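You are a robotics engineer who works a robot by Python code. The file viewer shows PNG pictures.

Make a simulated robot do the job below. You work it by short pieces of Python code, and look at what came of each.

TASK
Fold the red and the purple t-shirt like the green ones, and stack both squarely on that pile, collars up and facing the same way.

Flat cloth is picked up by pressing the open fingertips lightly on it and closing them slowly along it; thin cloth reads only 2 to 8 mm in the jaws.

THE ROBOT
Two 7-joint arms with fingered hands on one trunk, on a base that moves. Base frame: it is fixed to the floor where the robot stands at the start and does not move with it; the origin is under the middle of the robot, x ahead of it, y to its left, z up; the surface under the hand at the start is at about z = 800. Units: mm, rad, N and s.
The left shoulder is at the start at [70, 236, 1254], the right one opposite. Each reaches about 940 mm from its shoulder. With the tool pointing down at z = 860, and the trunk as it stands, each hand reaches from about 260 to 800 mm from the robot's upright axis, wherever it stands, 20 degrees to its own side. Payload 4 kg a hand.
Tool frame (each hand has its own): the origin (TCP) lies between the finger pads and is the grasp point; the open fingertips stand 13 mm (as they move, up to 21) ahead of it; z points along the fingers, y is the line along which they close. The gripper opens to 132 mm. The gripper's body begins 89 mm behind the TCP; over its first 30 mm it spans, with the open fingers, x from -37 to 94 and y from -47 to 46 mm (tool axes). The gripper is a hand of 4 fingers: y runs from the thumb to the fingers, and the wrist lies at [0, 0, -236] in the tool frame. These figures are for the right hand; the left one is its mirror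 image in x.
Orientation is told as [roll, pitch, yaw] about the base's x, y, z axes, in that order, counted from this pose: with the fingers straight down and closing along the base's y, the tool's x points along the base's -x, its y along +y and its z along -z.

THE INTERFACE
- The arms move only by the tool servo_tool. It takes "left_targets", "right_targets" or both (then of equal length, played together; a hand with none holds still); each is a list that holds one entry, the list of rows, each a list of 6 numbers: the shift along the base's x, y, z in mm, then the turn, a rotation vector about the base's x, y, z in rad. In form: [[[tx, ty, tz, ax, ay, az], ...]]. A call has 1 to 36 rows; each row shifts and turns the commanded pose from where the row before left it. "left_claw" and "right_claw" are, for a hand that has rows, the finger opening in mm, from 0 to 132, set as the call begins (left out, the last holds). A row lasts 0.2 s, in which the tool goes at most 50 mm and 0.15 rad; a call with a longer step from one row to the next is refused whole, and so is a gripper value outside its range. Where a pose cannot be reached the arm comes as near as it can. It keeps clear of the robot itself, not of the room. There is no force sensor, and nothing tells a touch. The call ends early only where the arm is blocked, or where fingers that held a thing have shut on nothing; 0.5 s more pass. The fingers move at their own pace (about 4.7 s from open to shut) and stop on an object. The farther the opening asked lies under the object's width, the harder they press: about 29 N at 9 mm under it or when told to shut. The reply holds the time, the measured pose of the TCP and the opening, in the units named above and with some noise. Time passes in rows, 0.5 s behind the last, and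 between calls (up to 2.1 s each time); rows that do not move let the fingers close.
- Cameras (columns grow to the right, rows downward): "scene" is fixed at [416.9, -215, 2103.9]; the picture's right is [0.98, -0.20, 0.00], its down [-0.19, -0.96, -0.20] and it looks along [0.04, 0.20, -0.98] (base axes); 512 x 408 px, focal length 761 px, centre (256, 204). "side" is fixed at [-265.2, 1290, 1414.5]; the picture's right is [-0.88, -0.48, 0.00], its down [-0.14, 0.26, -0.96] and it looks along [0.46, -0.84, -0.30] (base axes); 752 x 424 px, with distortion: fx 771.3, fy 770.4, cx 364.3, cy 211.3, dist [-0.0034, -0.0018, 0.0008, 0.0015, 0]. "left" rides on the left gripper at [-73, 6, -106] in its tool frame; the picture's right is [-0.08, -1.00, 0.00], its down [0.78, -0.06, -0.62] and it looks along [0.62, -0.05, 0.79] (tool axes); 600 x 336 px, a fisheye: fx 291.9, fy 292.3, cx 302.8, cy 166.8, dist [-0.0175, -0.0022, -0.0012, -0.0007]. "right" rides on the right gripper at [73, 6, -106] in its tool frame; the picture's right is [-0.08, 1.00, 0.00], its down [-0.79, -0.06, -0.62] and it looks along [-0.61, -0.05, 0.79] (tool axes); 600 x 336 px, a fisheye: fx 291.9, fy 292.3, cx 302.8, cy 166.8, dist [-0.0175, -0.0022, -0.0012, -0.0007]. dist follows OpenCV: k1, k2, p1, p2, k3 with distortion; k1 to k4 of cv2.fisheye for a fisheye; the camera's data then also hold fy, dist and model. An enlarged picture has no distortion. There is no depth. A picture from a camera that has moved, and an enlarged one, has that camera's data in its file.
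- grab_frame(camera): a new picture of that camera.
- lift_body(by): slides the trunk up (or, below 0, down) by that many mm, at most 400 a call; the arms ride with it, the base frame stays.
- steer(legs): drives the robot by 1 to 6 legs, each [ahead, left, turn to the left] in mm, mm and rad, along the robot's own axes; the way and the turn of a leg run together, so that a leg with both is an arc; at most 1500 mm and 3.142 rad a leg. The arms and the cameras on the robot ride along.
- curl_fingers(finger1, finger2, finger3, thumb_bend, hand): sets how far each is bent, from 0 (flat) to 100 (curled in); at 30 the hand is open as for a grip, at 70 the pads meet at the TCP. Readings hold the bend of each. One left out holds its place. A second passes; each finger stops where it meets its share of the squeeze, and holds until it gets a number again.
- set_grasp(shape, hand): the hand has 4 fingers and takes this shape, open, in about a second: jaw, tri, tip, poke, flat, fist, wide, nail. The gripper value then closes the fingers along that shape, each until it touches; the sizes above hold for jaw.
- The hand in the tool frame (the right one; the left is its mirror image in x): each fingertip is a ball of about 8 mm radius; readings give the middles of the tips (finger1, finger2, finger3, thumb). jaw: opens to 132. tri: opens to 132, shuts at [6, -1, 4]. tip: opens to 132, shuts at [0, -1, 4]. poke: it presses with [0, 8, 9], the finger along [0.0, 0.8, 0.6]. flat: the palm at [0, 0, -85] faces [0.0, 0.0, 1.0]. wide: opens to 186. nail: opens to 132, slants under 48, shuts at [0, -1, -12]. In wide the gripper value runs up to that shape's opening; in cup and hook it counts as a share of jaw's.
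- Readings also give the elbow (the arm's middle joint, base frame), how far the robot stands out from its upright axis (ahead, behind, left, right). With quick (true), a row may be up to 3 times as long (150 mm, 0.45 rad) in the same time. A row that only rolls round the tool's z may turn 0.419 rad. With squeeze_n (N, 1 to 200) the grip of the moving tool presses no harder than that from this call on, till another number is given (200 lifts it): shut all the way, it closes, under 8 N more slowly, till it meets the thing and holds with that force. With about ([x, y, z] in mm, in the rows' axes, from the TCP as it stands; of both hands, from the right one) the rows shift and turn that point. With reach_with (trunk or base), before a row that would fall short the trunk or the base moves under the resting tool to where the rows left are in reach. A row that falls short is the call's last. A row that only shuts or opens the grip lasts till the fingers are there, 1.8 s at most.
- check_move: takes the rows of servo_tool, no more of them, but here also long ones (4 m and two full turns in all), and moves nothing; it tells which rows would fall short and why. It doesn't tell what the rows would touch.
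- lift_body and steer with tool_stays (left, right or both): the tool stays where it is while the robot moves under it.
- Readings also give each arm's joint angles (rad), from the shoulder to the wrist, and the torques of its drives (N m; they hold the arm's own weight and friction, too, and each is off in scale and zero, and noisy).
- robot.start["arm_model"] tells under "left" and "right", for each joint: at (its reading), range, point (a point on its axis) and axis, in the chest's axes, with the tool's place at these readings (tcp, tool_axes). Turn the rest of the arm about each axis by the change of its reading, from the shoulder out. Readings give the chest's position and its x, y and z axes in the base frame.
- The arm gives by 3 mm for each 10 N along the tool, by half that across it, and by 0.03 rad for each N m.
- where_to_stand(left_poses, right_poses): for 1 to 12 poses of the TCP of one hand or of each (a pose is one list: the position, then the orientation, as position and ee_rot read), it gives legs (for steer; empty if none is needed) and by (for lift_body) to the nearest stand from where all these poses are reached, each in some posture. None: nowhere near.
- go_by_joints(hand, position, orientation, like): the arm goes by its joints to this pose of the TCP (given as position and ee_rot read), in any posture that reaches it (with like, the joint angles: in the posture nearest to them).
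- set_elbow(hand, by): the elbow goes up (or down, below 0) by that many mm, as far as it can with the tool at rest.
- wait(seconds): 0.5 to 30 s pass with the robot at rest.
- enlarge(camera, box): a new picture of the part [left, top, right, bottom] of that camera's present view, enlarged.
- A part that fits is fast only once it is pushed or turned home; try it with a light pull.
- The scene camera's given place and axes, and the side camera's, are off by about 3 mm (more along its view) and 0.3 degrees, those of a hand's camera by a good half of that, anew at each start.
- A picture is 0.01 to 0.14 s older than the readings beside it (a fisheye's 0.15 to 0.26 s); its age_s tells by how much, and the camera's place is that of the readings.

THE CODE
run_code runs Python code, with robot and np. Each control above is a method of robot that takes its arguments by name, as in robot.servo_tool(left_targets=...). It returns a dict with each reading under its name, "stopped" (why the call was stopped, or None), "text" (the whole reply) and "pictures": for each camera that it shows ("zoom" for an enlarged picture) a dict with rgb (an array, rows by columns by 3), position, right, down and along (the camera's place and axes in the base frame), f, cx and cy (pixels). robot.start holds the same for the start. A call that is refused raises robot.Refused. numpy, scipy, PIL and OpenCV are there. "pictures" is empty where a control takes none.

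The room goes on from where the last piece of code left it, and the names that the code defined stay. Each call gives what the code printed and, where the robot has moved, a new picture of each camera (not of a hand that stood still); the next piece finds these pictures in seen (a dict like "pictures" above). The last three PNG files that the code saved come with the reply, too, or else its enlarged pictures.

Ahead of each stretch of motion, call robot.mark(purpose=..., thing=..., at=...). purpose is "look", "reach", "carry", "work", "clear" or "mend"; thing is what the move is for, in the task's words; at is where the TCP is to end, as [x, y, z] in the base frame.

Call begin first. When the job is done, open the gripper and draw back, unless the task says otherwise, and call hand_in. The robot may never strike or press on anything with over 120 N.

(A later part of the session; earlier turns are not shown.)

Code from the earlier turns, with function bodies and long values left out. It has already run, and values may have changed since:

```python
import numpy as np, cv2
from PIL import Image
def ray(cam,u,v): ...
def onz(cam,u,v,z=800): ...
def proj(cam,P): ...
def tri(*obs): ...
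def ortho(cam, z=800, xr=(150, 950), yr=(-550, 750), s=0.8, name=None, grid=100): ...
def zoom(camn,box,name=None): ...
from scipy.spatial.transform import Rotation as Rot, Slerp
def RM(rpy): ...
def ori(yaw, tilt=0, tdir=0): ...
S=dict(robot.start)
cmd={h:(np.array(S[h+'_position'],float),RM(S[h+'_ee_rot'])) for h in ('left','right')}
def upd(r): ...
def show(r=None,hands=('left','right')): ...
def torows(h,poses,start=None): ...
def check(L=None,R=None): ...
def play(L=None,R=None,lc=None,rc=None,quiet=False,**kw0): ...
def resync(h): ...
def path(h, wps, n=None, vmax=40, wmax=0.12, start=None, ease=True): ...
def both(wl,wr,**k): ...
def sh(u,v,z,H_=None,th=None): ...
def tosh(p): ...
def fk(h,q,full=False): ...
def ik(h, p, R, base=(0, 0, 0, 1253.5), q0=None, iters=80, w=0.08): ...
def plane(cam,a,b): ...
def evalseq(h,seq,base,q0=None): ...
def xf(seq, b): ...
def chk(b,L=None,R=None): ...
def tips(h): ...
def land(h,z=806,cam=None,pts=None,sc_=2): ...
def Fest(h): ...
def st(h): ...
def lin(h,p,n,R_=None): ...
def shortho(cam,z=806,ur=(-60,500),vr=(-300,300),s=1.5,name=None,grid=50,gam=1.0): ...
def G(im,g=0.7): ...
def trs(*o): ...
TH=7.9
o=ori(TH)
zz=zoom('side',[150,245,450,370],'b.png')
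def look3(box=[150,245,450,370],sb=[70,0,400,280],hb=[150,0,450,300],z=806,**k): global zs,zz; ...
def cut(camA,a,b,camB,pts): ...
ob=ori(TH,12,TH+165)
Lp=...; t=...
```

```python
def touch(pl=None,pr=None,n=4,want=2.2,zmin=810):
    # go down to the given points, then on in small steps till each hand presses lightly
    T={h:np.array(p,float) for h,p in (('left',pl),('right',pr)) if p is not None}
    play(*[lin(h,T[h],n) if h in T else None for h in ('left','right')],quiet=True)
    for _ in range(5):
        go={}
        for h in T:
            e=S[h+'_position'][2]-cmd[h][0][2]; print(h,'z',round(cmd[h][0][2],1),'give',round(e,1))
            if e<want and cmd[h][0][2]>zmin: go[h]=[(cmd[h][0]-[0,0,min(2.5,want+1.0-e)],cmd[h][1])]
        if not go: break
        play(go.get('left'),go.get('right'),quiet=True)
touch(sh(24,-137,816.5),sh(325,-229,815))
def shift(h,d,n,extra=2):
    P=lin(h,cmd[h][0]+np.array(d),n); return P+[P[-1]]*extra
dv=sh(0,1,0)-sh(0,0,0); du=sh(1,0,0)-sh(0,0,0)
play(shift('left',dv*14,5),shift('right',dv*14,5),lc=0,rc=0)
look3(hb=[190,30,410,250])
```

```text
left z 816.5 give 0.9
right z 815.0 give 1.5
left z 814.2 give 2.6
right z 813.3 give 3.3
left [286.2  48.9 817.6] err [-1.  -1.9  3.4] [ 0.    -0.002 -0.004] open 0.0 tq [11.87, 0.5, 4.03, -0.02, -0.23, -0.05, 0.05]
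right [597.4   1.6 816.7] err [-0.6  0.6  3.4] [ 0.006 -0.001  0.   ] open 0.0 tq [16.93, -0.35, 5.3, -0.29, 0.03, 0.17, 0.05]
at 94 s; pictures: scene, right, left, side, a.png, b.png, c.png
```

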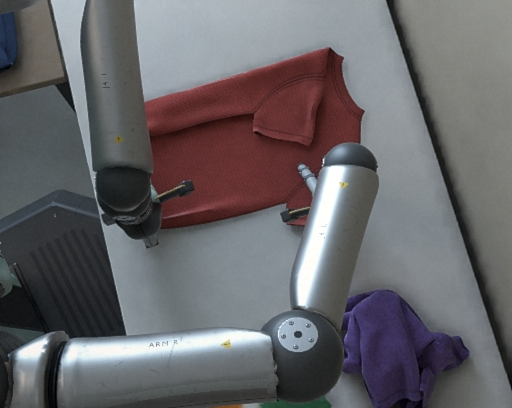

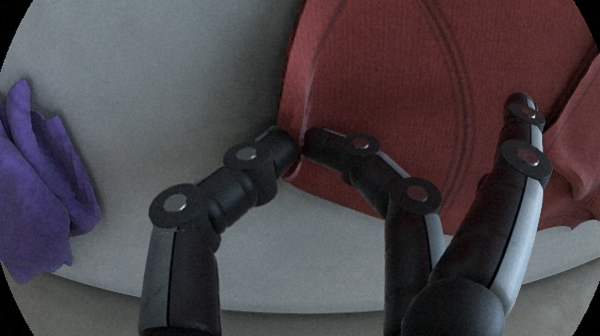

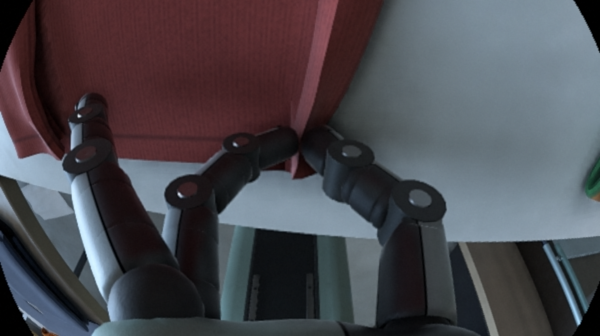

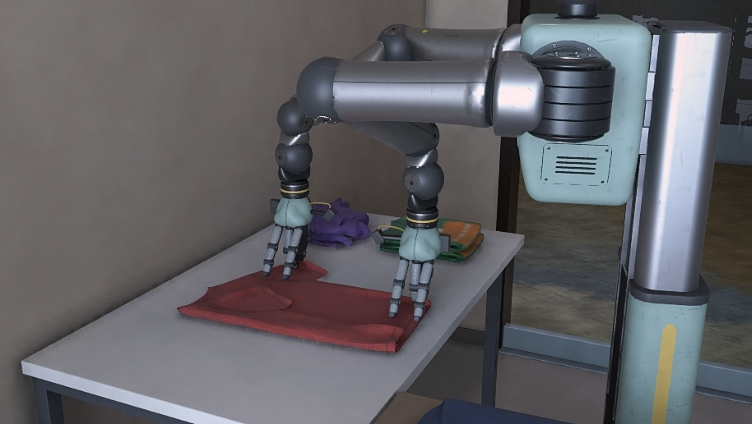

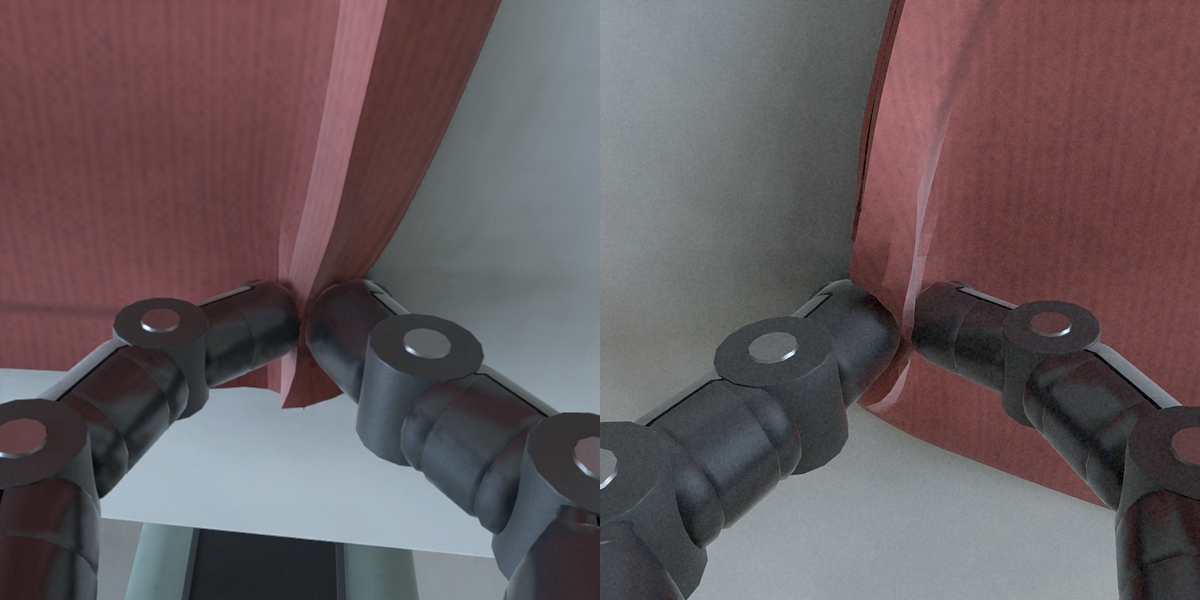

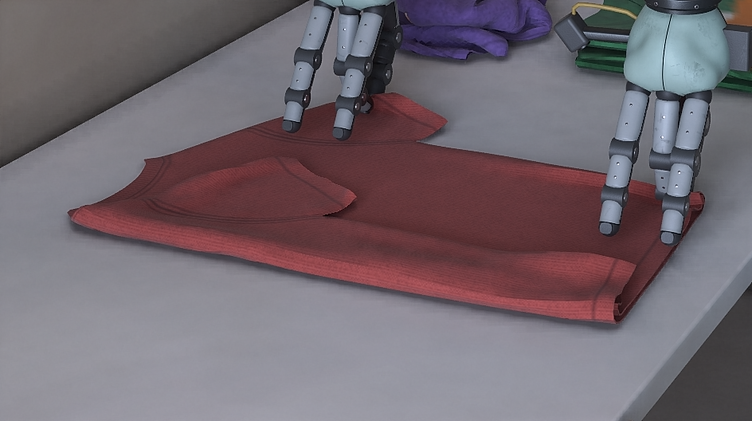

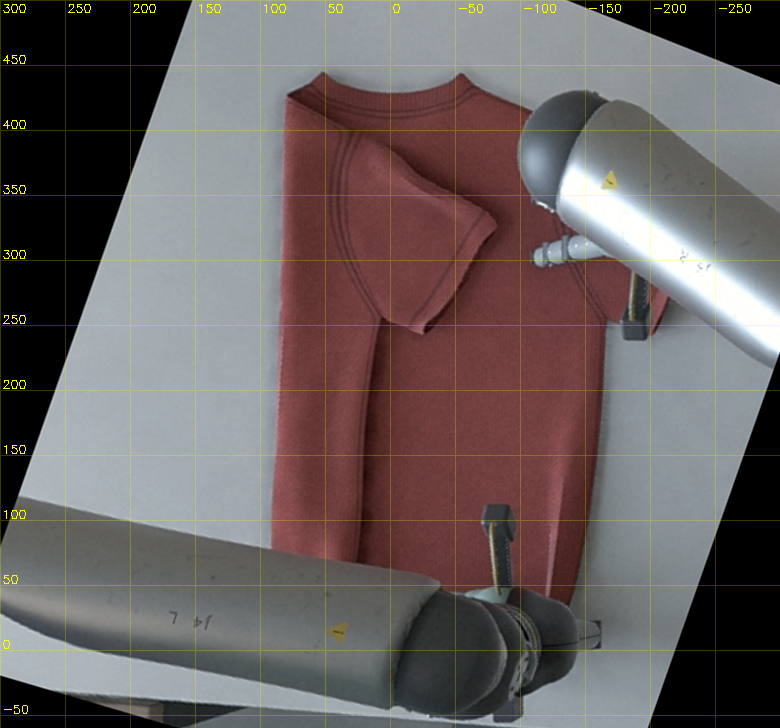

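```python
robot.mark(purpose='work',thing='fold the right side of the red t-shirt',at=[float(x) for x in sh(328,14,846)])
Rp=path('right',[(sh(326,-206,842),o),(sh(327,-165,888),o),(sh(328,-100,912),o),(sh(328,-40,898),o),(sh(328,-2,868),o),(sh(328,14,846),o)],n=15)
Lp=path('left',[(sh(24,-120,827),o),(sh(24,-107,841),o),(sh(24,-90,848),o),(sh(24,-74,845),o),(sh(24,-63,838),o),(sh(24,-57,832),o)],n=15)
t=check(Lp,Rp); print(t.split('\n')[0])
if 'every' in t:
    play(Lp,Rp); look3(hb=[130,0,466,336])
```

```text
every row is in reach
left [277.2 114.9 831.8] err [-0.9 -1.3 -0.2] [ 0.002 -0.002 -0.002] open 0.0 tq [14.96, -0.15, 6.88, 1.06, -0.02, 0.04, 0.11]
right [569.2 228.7 846.6] err [-0.3  0.4  0.6] [ 0.006 -0.003  0.   ] open 0.0 tq [23.49, 0.34, 5.5, -1.9, -0.03, 0.15, 0.04]
at 99 s; pictures: scene, right, left, side, a.png, b.png, c.png
```

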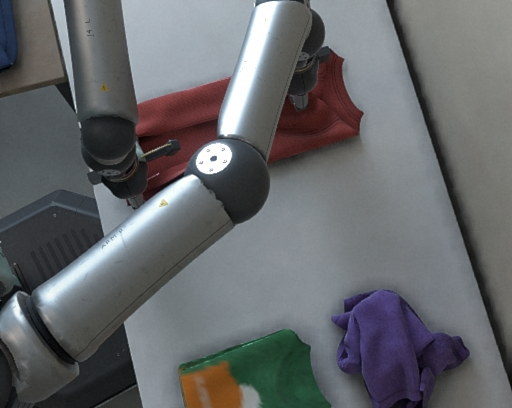

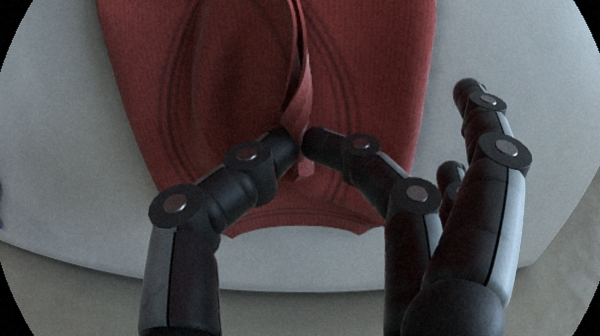

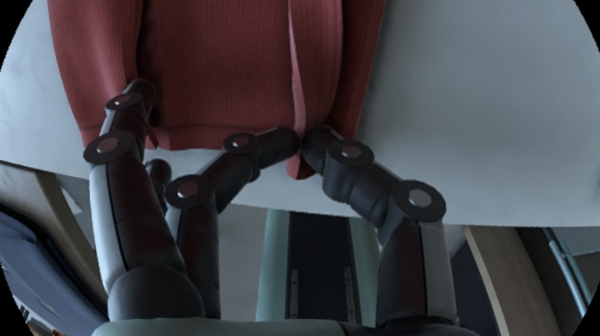

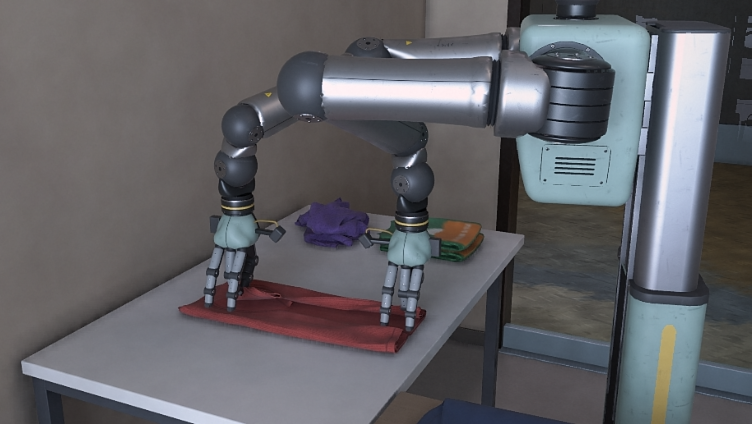

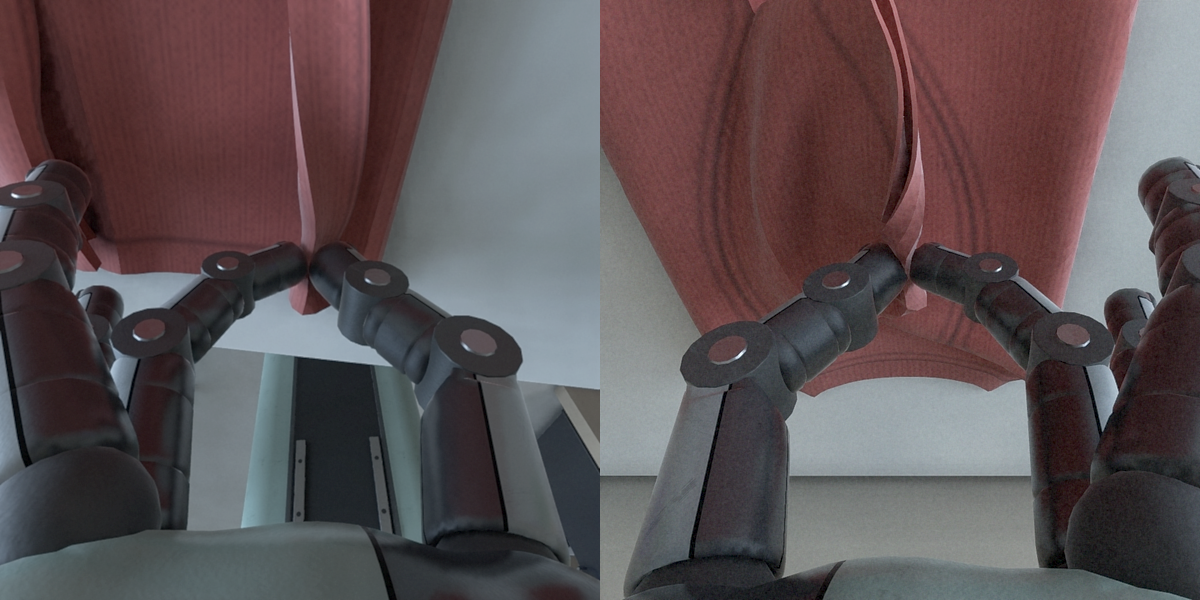

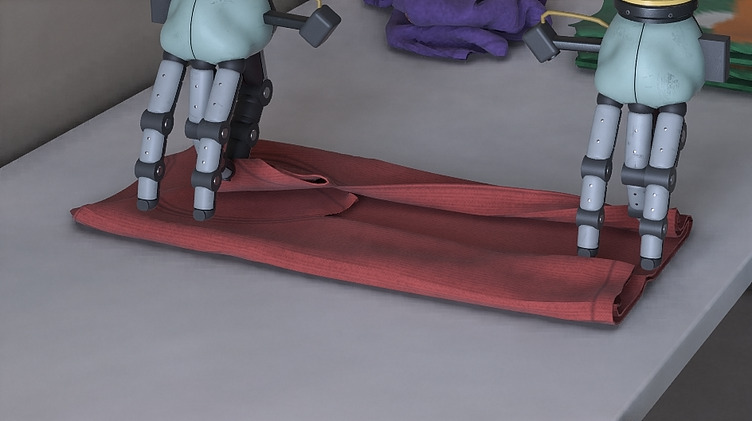

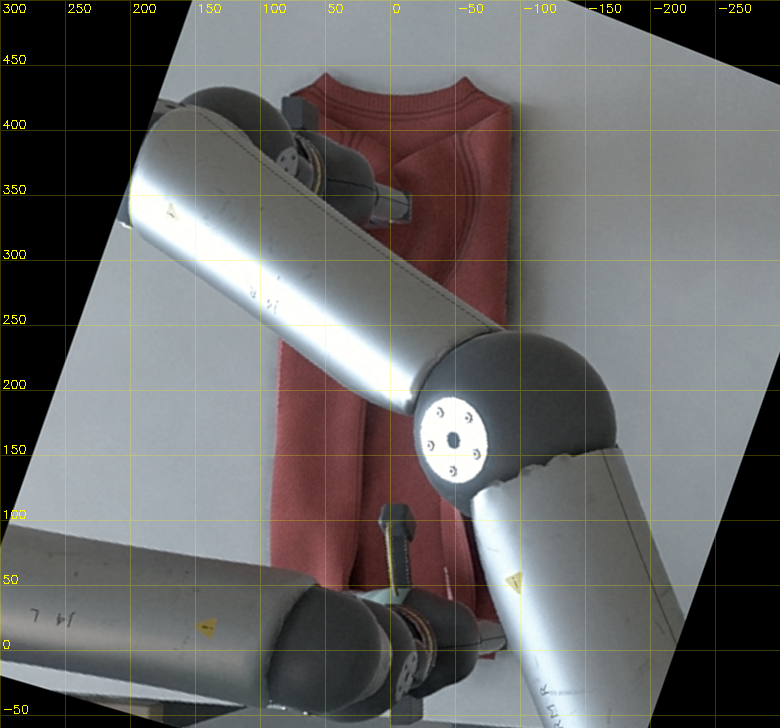

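```python
robot.mark(purpose='clear',thing='red t-shirt, right flap',at=[float(x) for x in sh(322,92,870)])
ol=ori(TH,8,TH-90); or_=ori(TH,14,TH-90)
Lp=[(sh(24,-59,832),ori(TH,2,TH-90)),(sh(24,-61,832),ori(TH,4,TH-90)),(sh(24,-62,831),ori(TH,6,TH-90)),(sh(24,-62,829),ol),(sh(24,-60,828),ol)]+[(sh(24,-60+9*i,827.5),ol) for i in range(1,8)]+[(sh(24,10,835),ol),(sh(26,12,855),ol),(sh(28,12,880),ol)]
Rp=[(sh(328,12,846),ori(TH,3,TH-90)),(sh(328,9,845),ori(TH,7,TH-90)),(sh(329,6,843),ori(TH,11,TH-90)),(sh(329,4,840),or_),(sh(329,6,837),or_)]+[(sh(329,6+11.5*i,836),or_) for i in range(1,8)]+[(sh(328,94,843),or_),(sh(326,95,862),or_),(sh(324,92,885),or_)]
t=check(Lp,Rp); print(t.split('\n')[0])
if 'every' in t:
    play(Lp,Rp,lc=24,rc=26); look3(hb=[100,0,436,336])
```

```text
every row is in reach
left [271.7 184.8 879.8] err [-0.9 -0.3 -0.2] [-0.    -0.004 -0.002] open 24.8 tq [14.1, 1.11, 5.96, 0.05, -0.35, 0.02, 0.06]
right [554.9 306.2 885.8] err [0.1 1.2 0.8] [-0.    -0.001 -0.002] open 27.8 tq [22.75, 0.09, 6.54, -1.26, 0.43, 0.26, 0.04]
at 102 s; pictures: scene, right, left, side, a.png, b.png, c.png
```

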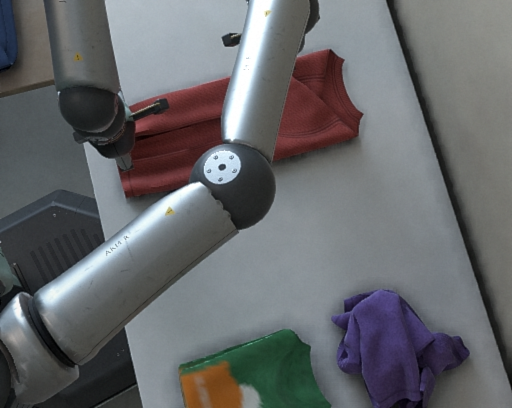

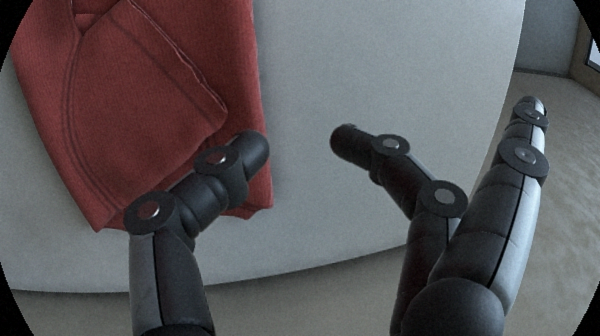

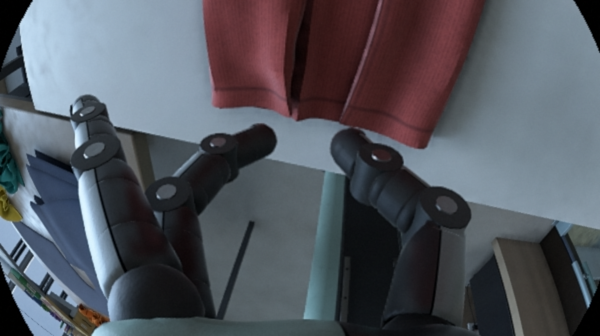

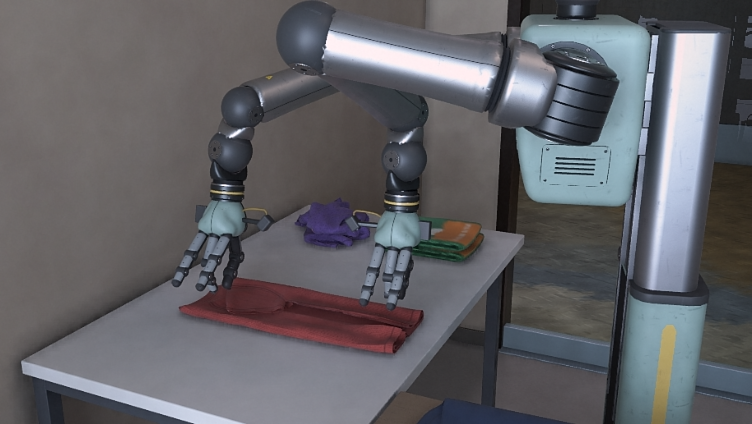

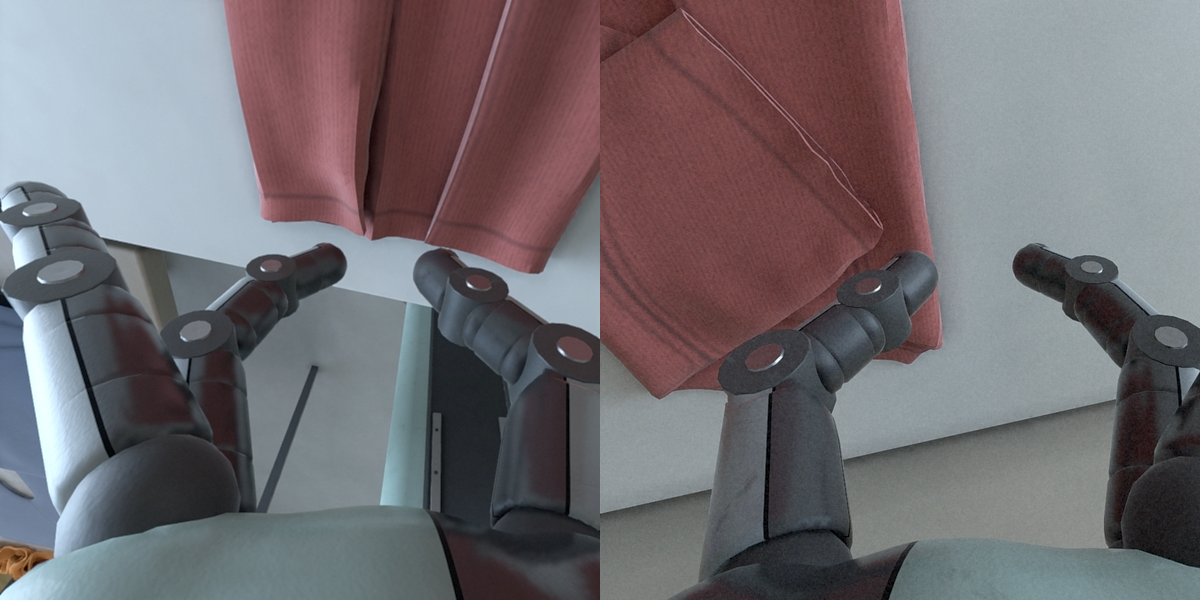

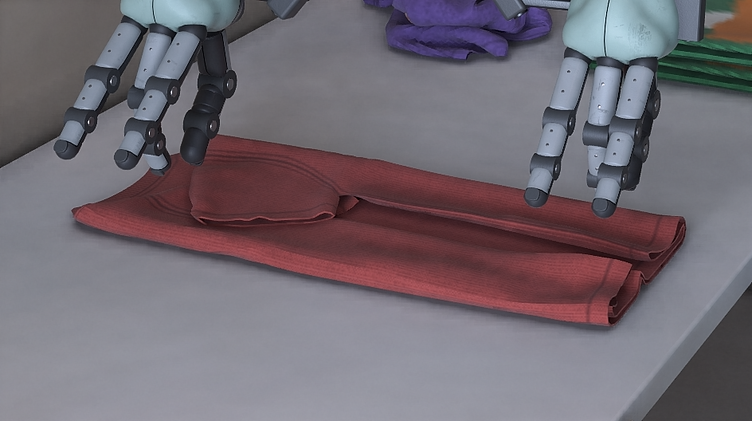

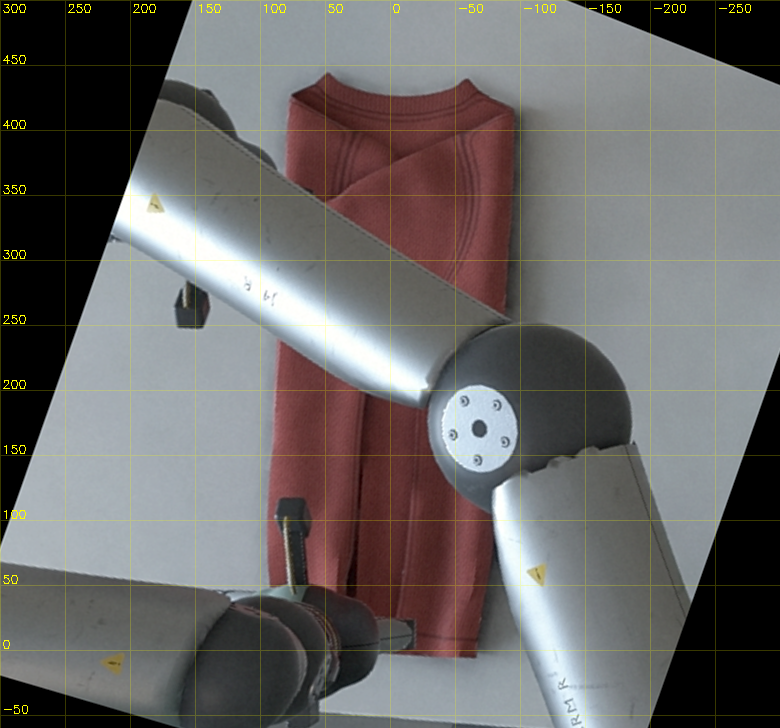

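```python
oL=ori(TH+90,12,TH+90); oR=ori(TH+90,12,TH-90)
fold=[(75,865),(140,925),(215,960),(290,940),(350,892),(380,850)]
Lp,Rp=both([(sh(26,70,872),ori(TH+50,4,TH+90)),(sh(22,72,845),oL)],[(sh(230,-30,890),ori(TH+30,12,TH-90)),(sh(100,-62,875),ori(TH+70,12,TH-90)),(sh(20,-47,845),oR)],vmax=30)
Lf=[(sh(22,72,817),oL)]+[(sh(u,70-u*0.025,z),oL) for u,z in fold]; Rf=[(sh(22,-47,817),oR)]+[(sh(u,-48-u*0.03,z),oR) for u,z in fold]
t=check(Lp+Lf,Rp+Rf); print(len(Lp),t.split('\n')[0:2])
if 'every' in t:
    robot.mark(purpose='reach',thing='red t-shirt, hem corners',at=[float(x) for x in sh(22,72,816)])
    play(Lp,Rp,lc=36,rc=36); look3(hb=[130,0,466,336])
```

```text
16 ['every row is in reach', 'left fingertips at the last pose, as now bent (base frame): [[511.0, 291.0, 855.0], [594.0, 277.0, 845.0], [517.0, 247.0, 865.0], [636.0, 283.0, 847.0]]']
left [257.9 242.6 845.2] err [-0.5 -1.1  0.2] [0.003 0.005 0.   ] open 35.8 tq [13.69, -1.23, 6.24, 1.53, 0.32, 0.14, 0.04]
right [271.1 125.6 845.7] err [-1.7  0.1  0.7] [-0.001 -0.     0.001] open 36.8 tq [16.05, 0.4, 6.72, 1.36, 0.38, 0.15, 0.06]
at 106 s; pictures: scene, right, left, side, a.png, b.png, c.png
```

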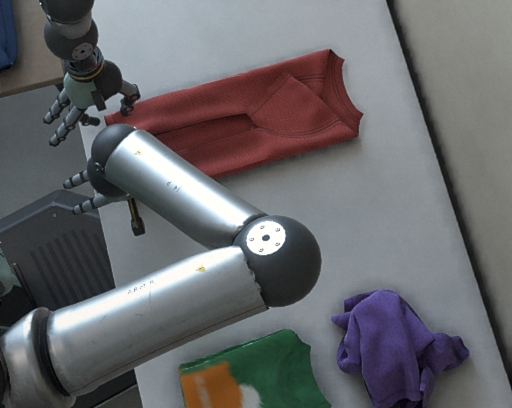

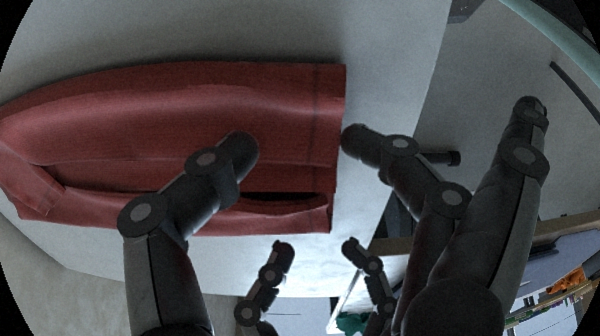

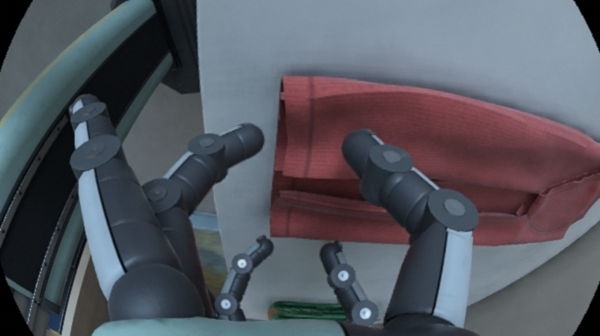

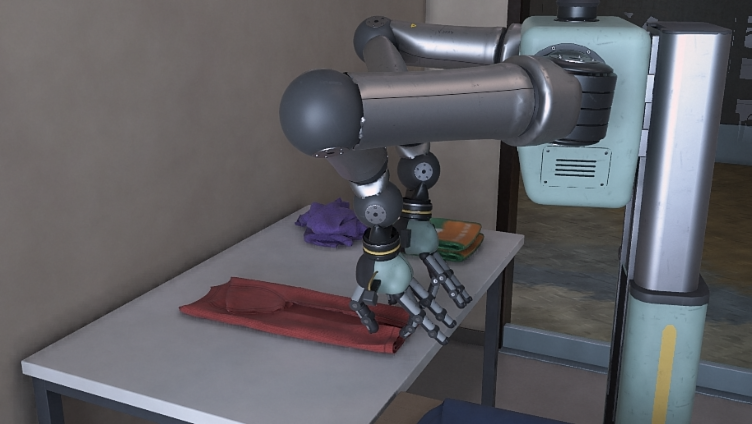

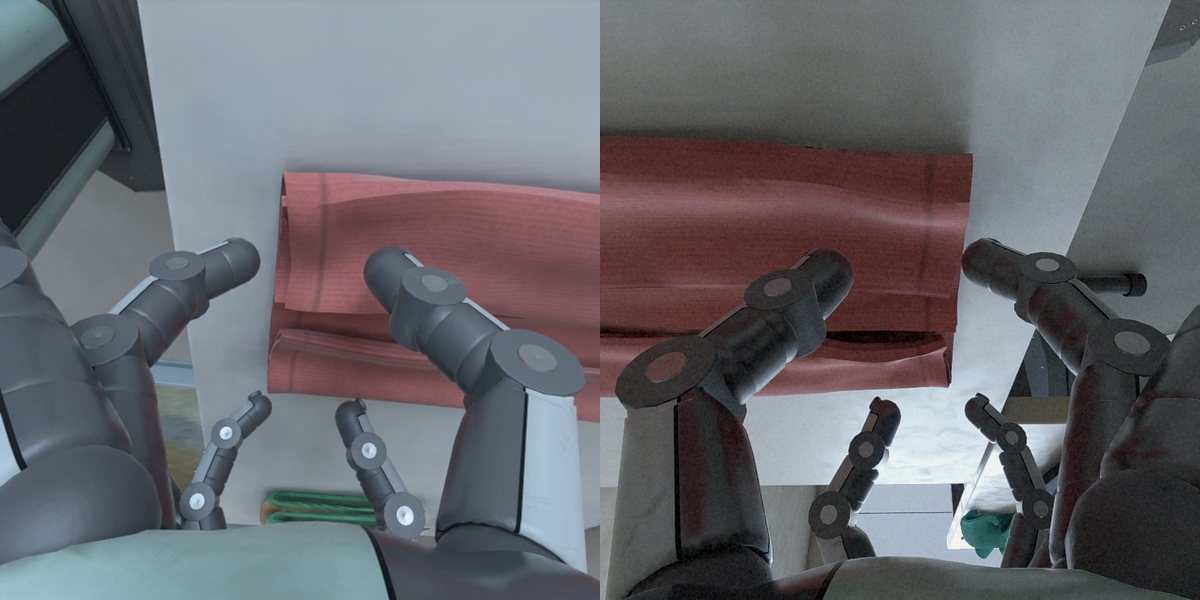

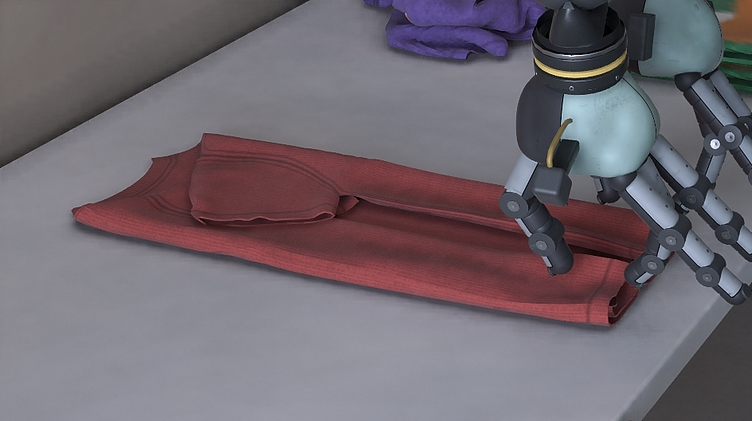

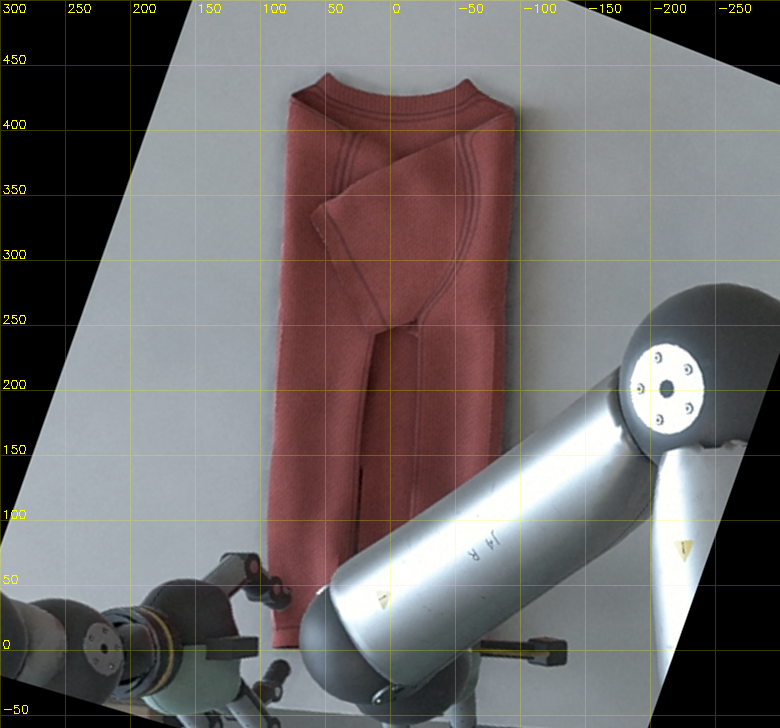

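```python
Image.fromarray(G(np.vstack([land('left',806)[:480],land('right',805)[:480]]))).save('a.png')
print('L corner',tosh(onz(seen['left'],282,76,808)),tosh(onz(seen['left'],277,150,806)),'R corner',tosh(onz(seen['right'],346,65,806)),tosh(onz(seen['right'],342,130,806)))
print([np.r_[tosh(t),t[2].round()] for t in tips('right')]); print([np.r_[tosh(t),t[2].round()] for t in tips('left')])
```

```text
L corner [ 9.3 84.6] [ 7.5 27.4] R corner [ -5.3 -65.6] [ -3.8 -20.3]
[array([-84.4, -71.2, 853. ]), array([ -7.8, -46.2, 841. ]), array([-84.8, -26.6, 862. ]), array([ 46.9, -46.2, 843. ])]
[array([-80.3,  96. , 851. ]), array([ -3.9,  70.2, 841. ]), array([-80. ,  50.9, 859. ]), array([ 47.7,  70.1, 841. ])]
at 106 s; pictures: a.png
```

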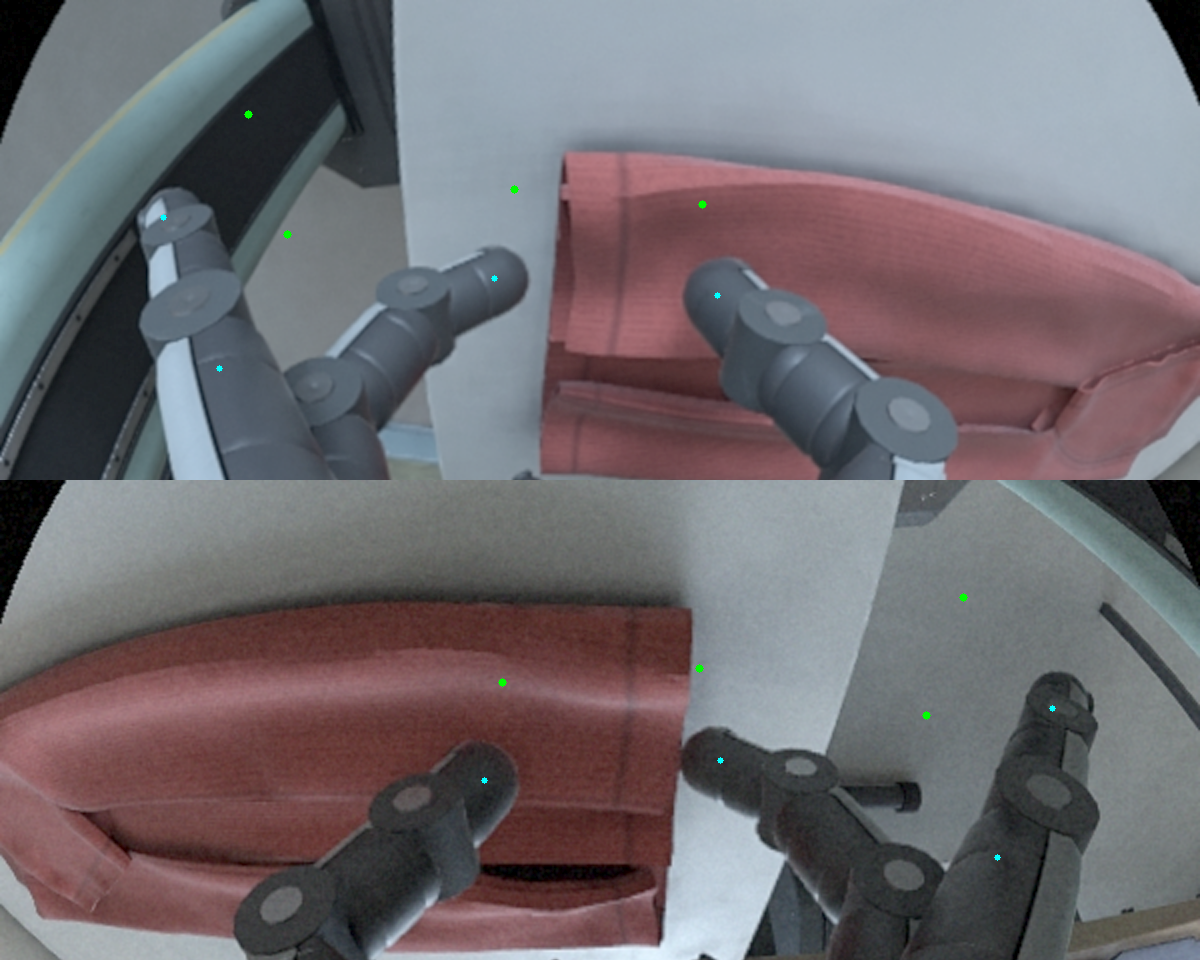

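```python
def lean(R_,deg,tdir):
    a=np.radians(tdir); return Rot.from_rotvec(np.array([-np.sin(a),np.cos(a),0])*np.radians(deg))*R_
def touch(pl=None,pr=None,ql=None,qr=None,n=4,want=2.2,zmin=810):
    T={h:(np.array(p,float),q) for h,p,q in (('left',pl,ql),('right',pr,qr)) if p is not None}
    play(*[lin(h,T[h][0],n,T[h][1]) if h in T else None for h in ('left','right')],quiet=True)
    for _ in range(5):
        go={}
        for h in T:
            e=S[h+'_position'][2]-cmd[h][0][2]; print(h,'z',round(cmd[h][0][2],1),'give',round(e,1))
            if e<want and cmd[h][0][2]>zmin: go[h]=[(cmd[h][0]-[0,0,min(3,want+1.2-e)],cmd[h][1])]
        if not go: break
        play(go.get('left'),go.get('right'),quiet=True)
oL2=lean(oL,3,TH+180); oR2=lean(oR,1.5,TH+180)
touch(sh(28,67,814.5),sh(17,-47,813.5),oL2,oR2)
play(shift('left',du*16,6),shift('right',du*16,6),lc=0,rc=0)
look3(hb=[190,30,410,250])
```

```text
left z 814.5 give 3.0
right z 813.5 give 4.1
left [280.  241.  818.6] err [-0.9 -0.7  4.1] [-0.002  0.001  0.   ] open 4.6 tq [11.52, -0.33, 3.98, 0.27, 0.02, -0.3, 0.1]
right [282.9 127.7 816.7] err [-2.7  0.4  3.2] [-0.001 -0.001  0.001] open 16.9 tq [14.45, 0.82, 4.04, 0.87, -0.17, -0.03, -0.01]
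at 109 s; pictures: scene, right, left, side, a.png, b.png, c.png
```

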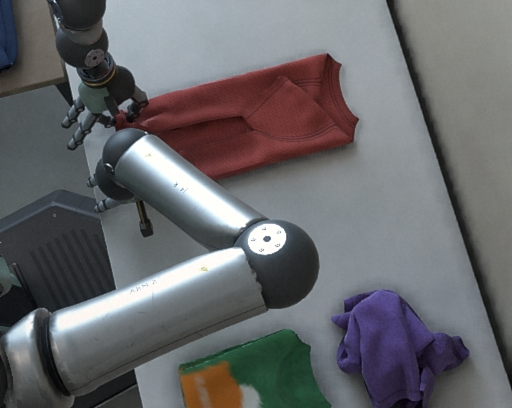

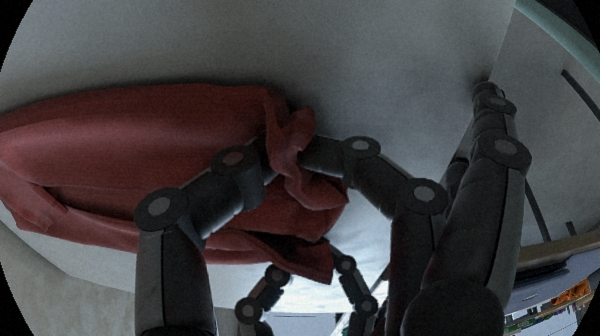

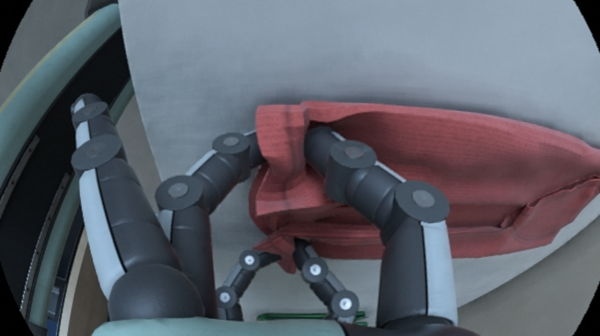

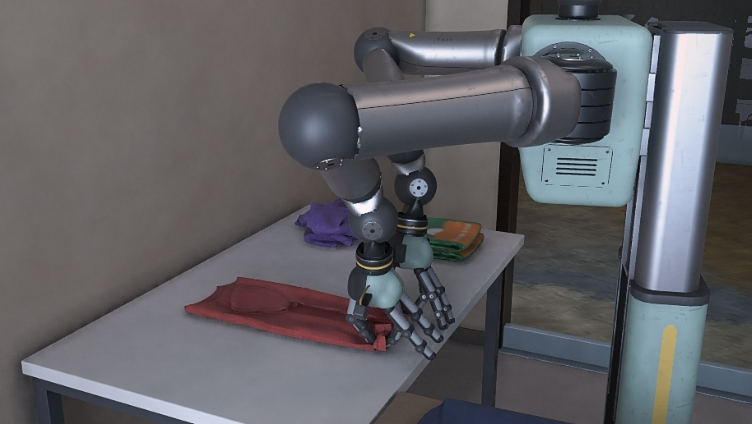

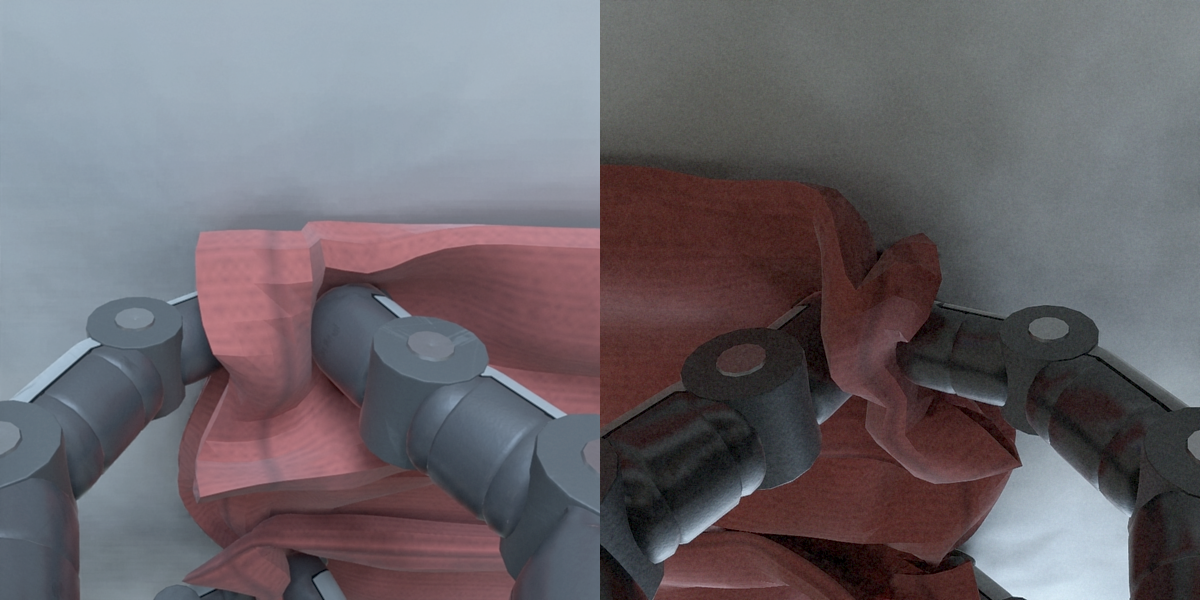

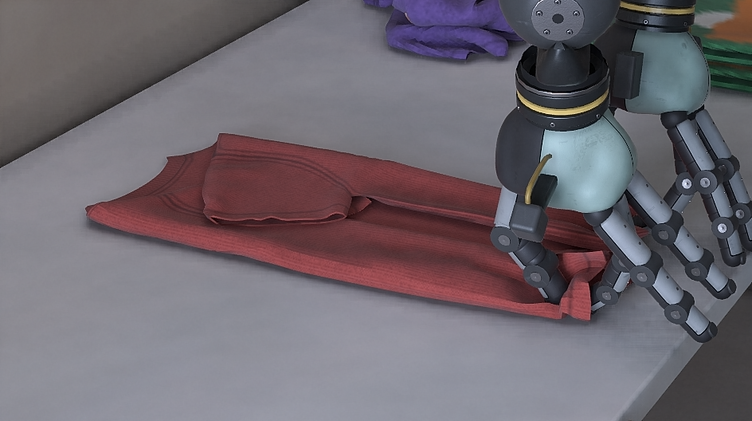

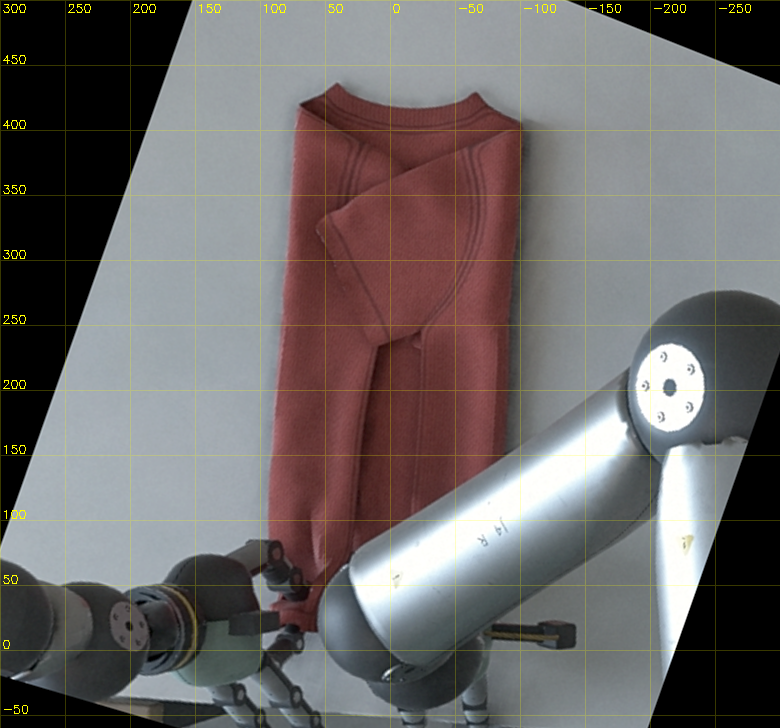

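```python
robot.mark(purpose='work',thing='fold the red t-shirt in half, hem to shoulders',at=[float(x) for x in sh(370,45,852)])
def cv_(u): return 10-u*0.061
oL3=ori(TH+87,12,TH+87); oR3=ori(TH+87,12,TH-93)
Lp=path('left',[(sh(u+4,cv_(u)+58,z),oL3) for u,z in [(50,838),(85,878),(140,925),(205,955)]],n=10)
Rp=path('right',[(sh(u-5,cv_(u)-57,z),oR3) for u,z in [(48,838),(85,878),(140,925),(205,955)]],n=10)
play(Lp,Rp); look3(box=[150,200,450,370],hb=[130,0,466,336])
```

```text
left [445.9 252.7 954.6] err [ 0.  -0.3 -0.4] [0.001 0.003 0.001] open 0.0 tq [17.75, -0.14, 8.17, -1.65, 0.4, 0.12, 0.07]
right [451.3 137.9 955.4] err [-1.5  0.   0.4] [ 0.002 -0.002 -0.002] open 11.4 tq [18.39, 1.21, 8.45, -0.92, 0.49, 0.02, 0.11]
at 112 s; pictures: scene, right, left, side, a.png, b.png, c.png
```

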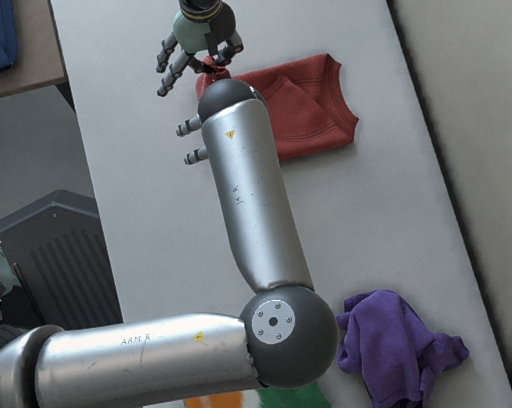

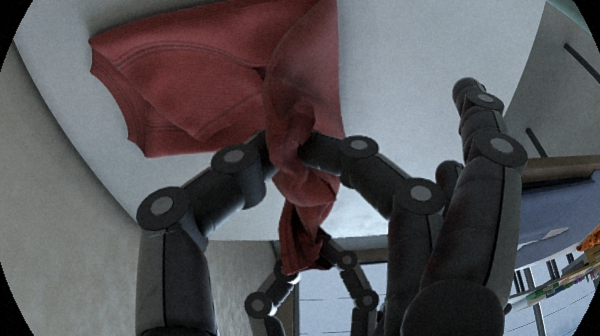

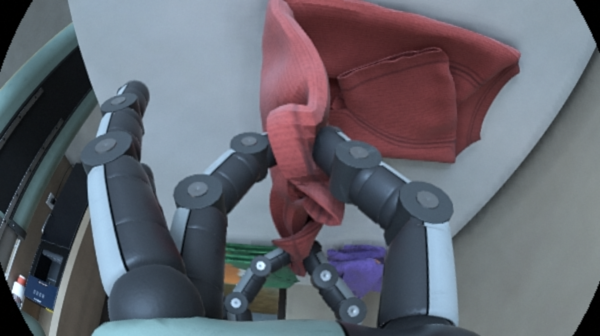

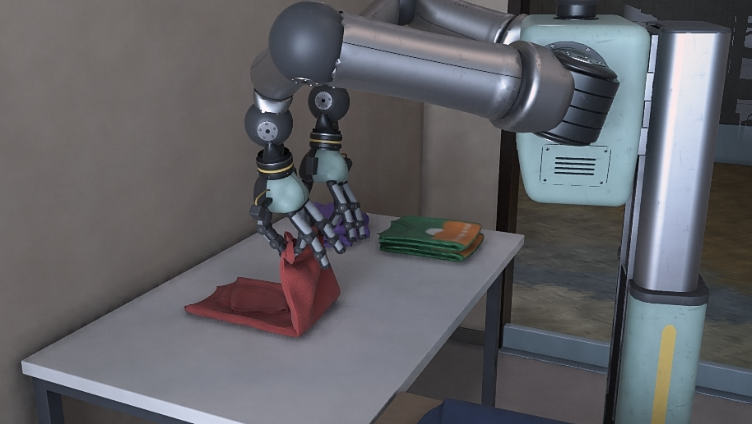

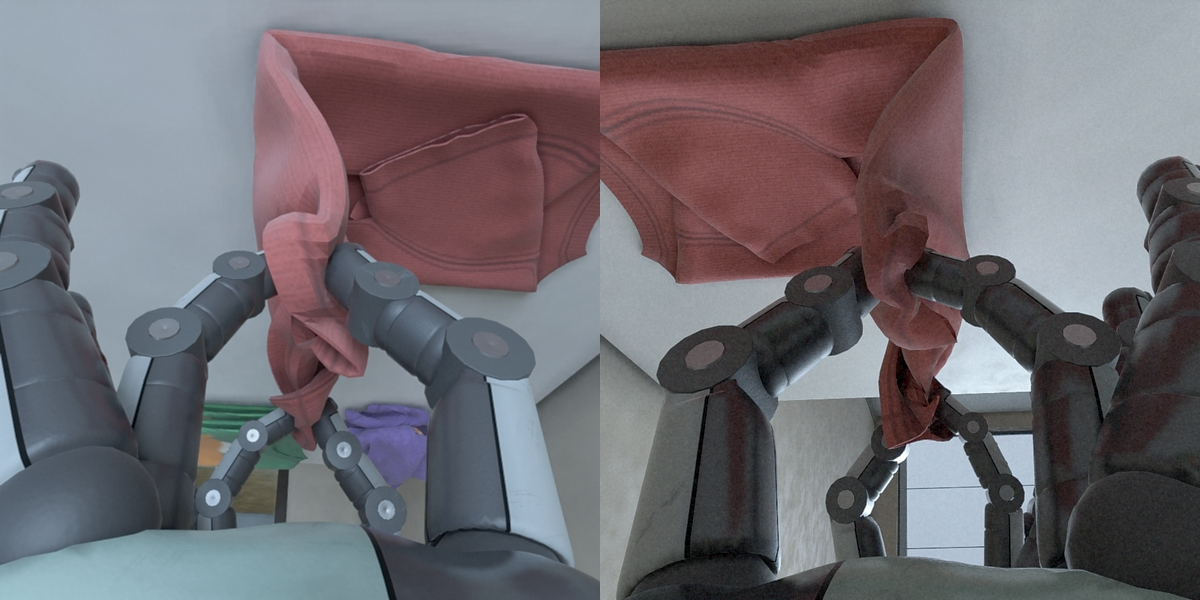

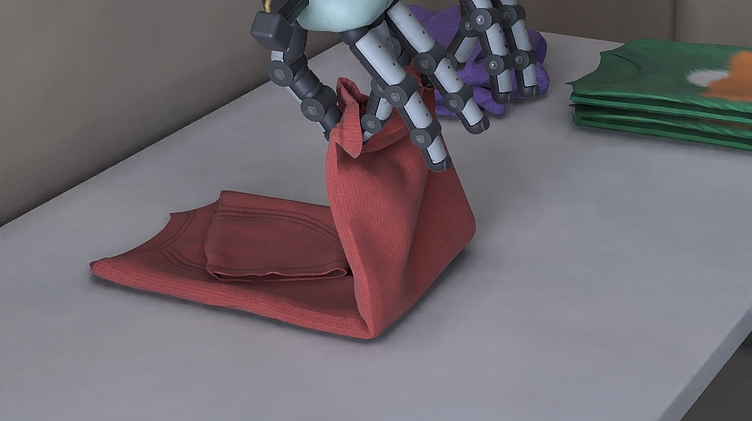

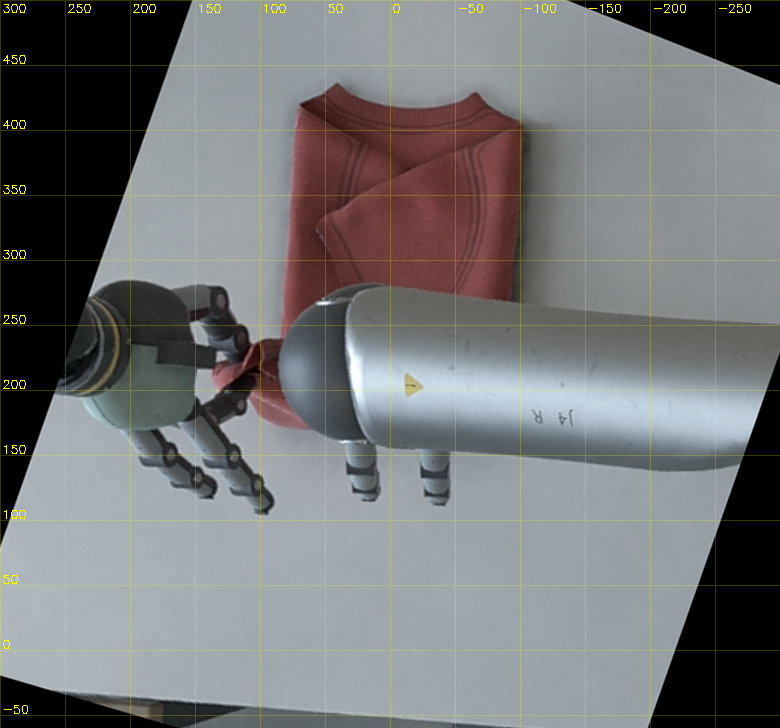

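```python
print(tosh(onz(zz,372,338,808)),tosh(onz(zz,476,232,810)))
pts=[(270,942),(325,905),(355,872),(366,852)]
Lp=path('left',[(sh(u+4,cv_(u)+63,z),oL3) for u,z in pts],n=10)
Rp=path('right',[(sh(u-5,cv_(u)-62,z),oR3) for u,z in pts],n=10)
t=check(Lp,Rp); print(t.split('\n')[0])
if 'every' in t:
    play(Lp,Rp); look3(box=[150,220,400,360],hb=[130,0,466,336])
```

```text
[183.5  80. ] [ 184.3 -115.3]
every row is in reach
left [605.6 269.2 851.8] err [-0.4 -1.2 -0.2] [0.    0.    0.002] open 0.0 tq [23.32, 0.07, 4.52, -3.86, 0.2, 0.01, 0.07]
right [613.  145.3 851.2] err [-1.3 -0.  -0.8] [ 0.006  0.    -0.002] open 11.5 tq [23.63, 1.06, 6.62, -1.44, 0.16, 0.19, 0.04]
at 116 s; pictures: scene, right, left, side, a.png, b.png, c.png
```

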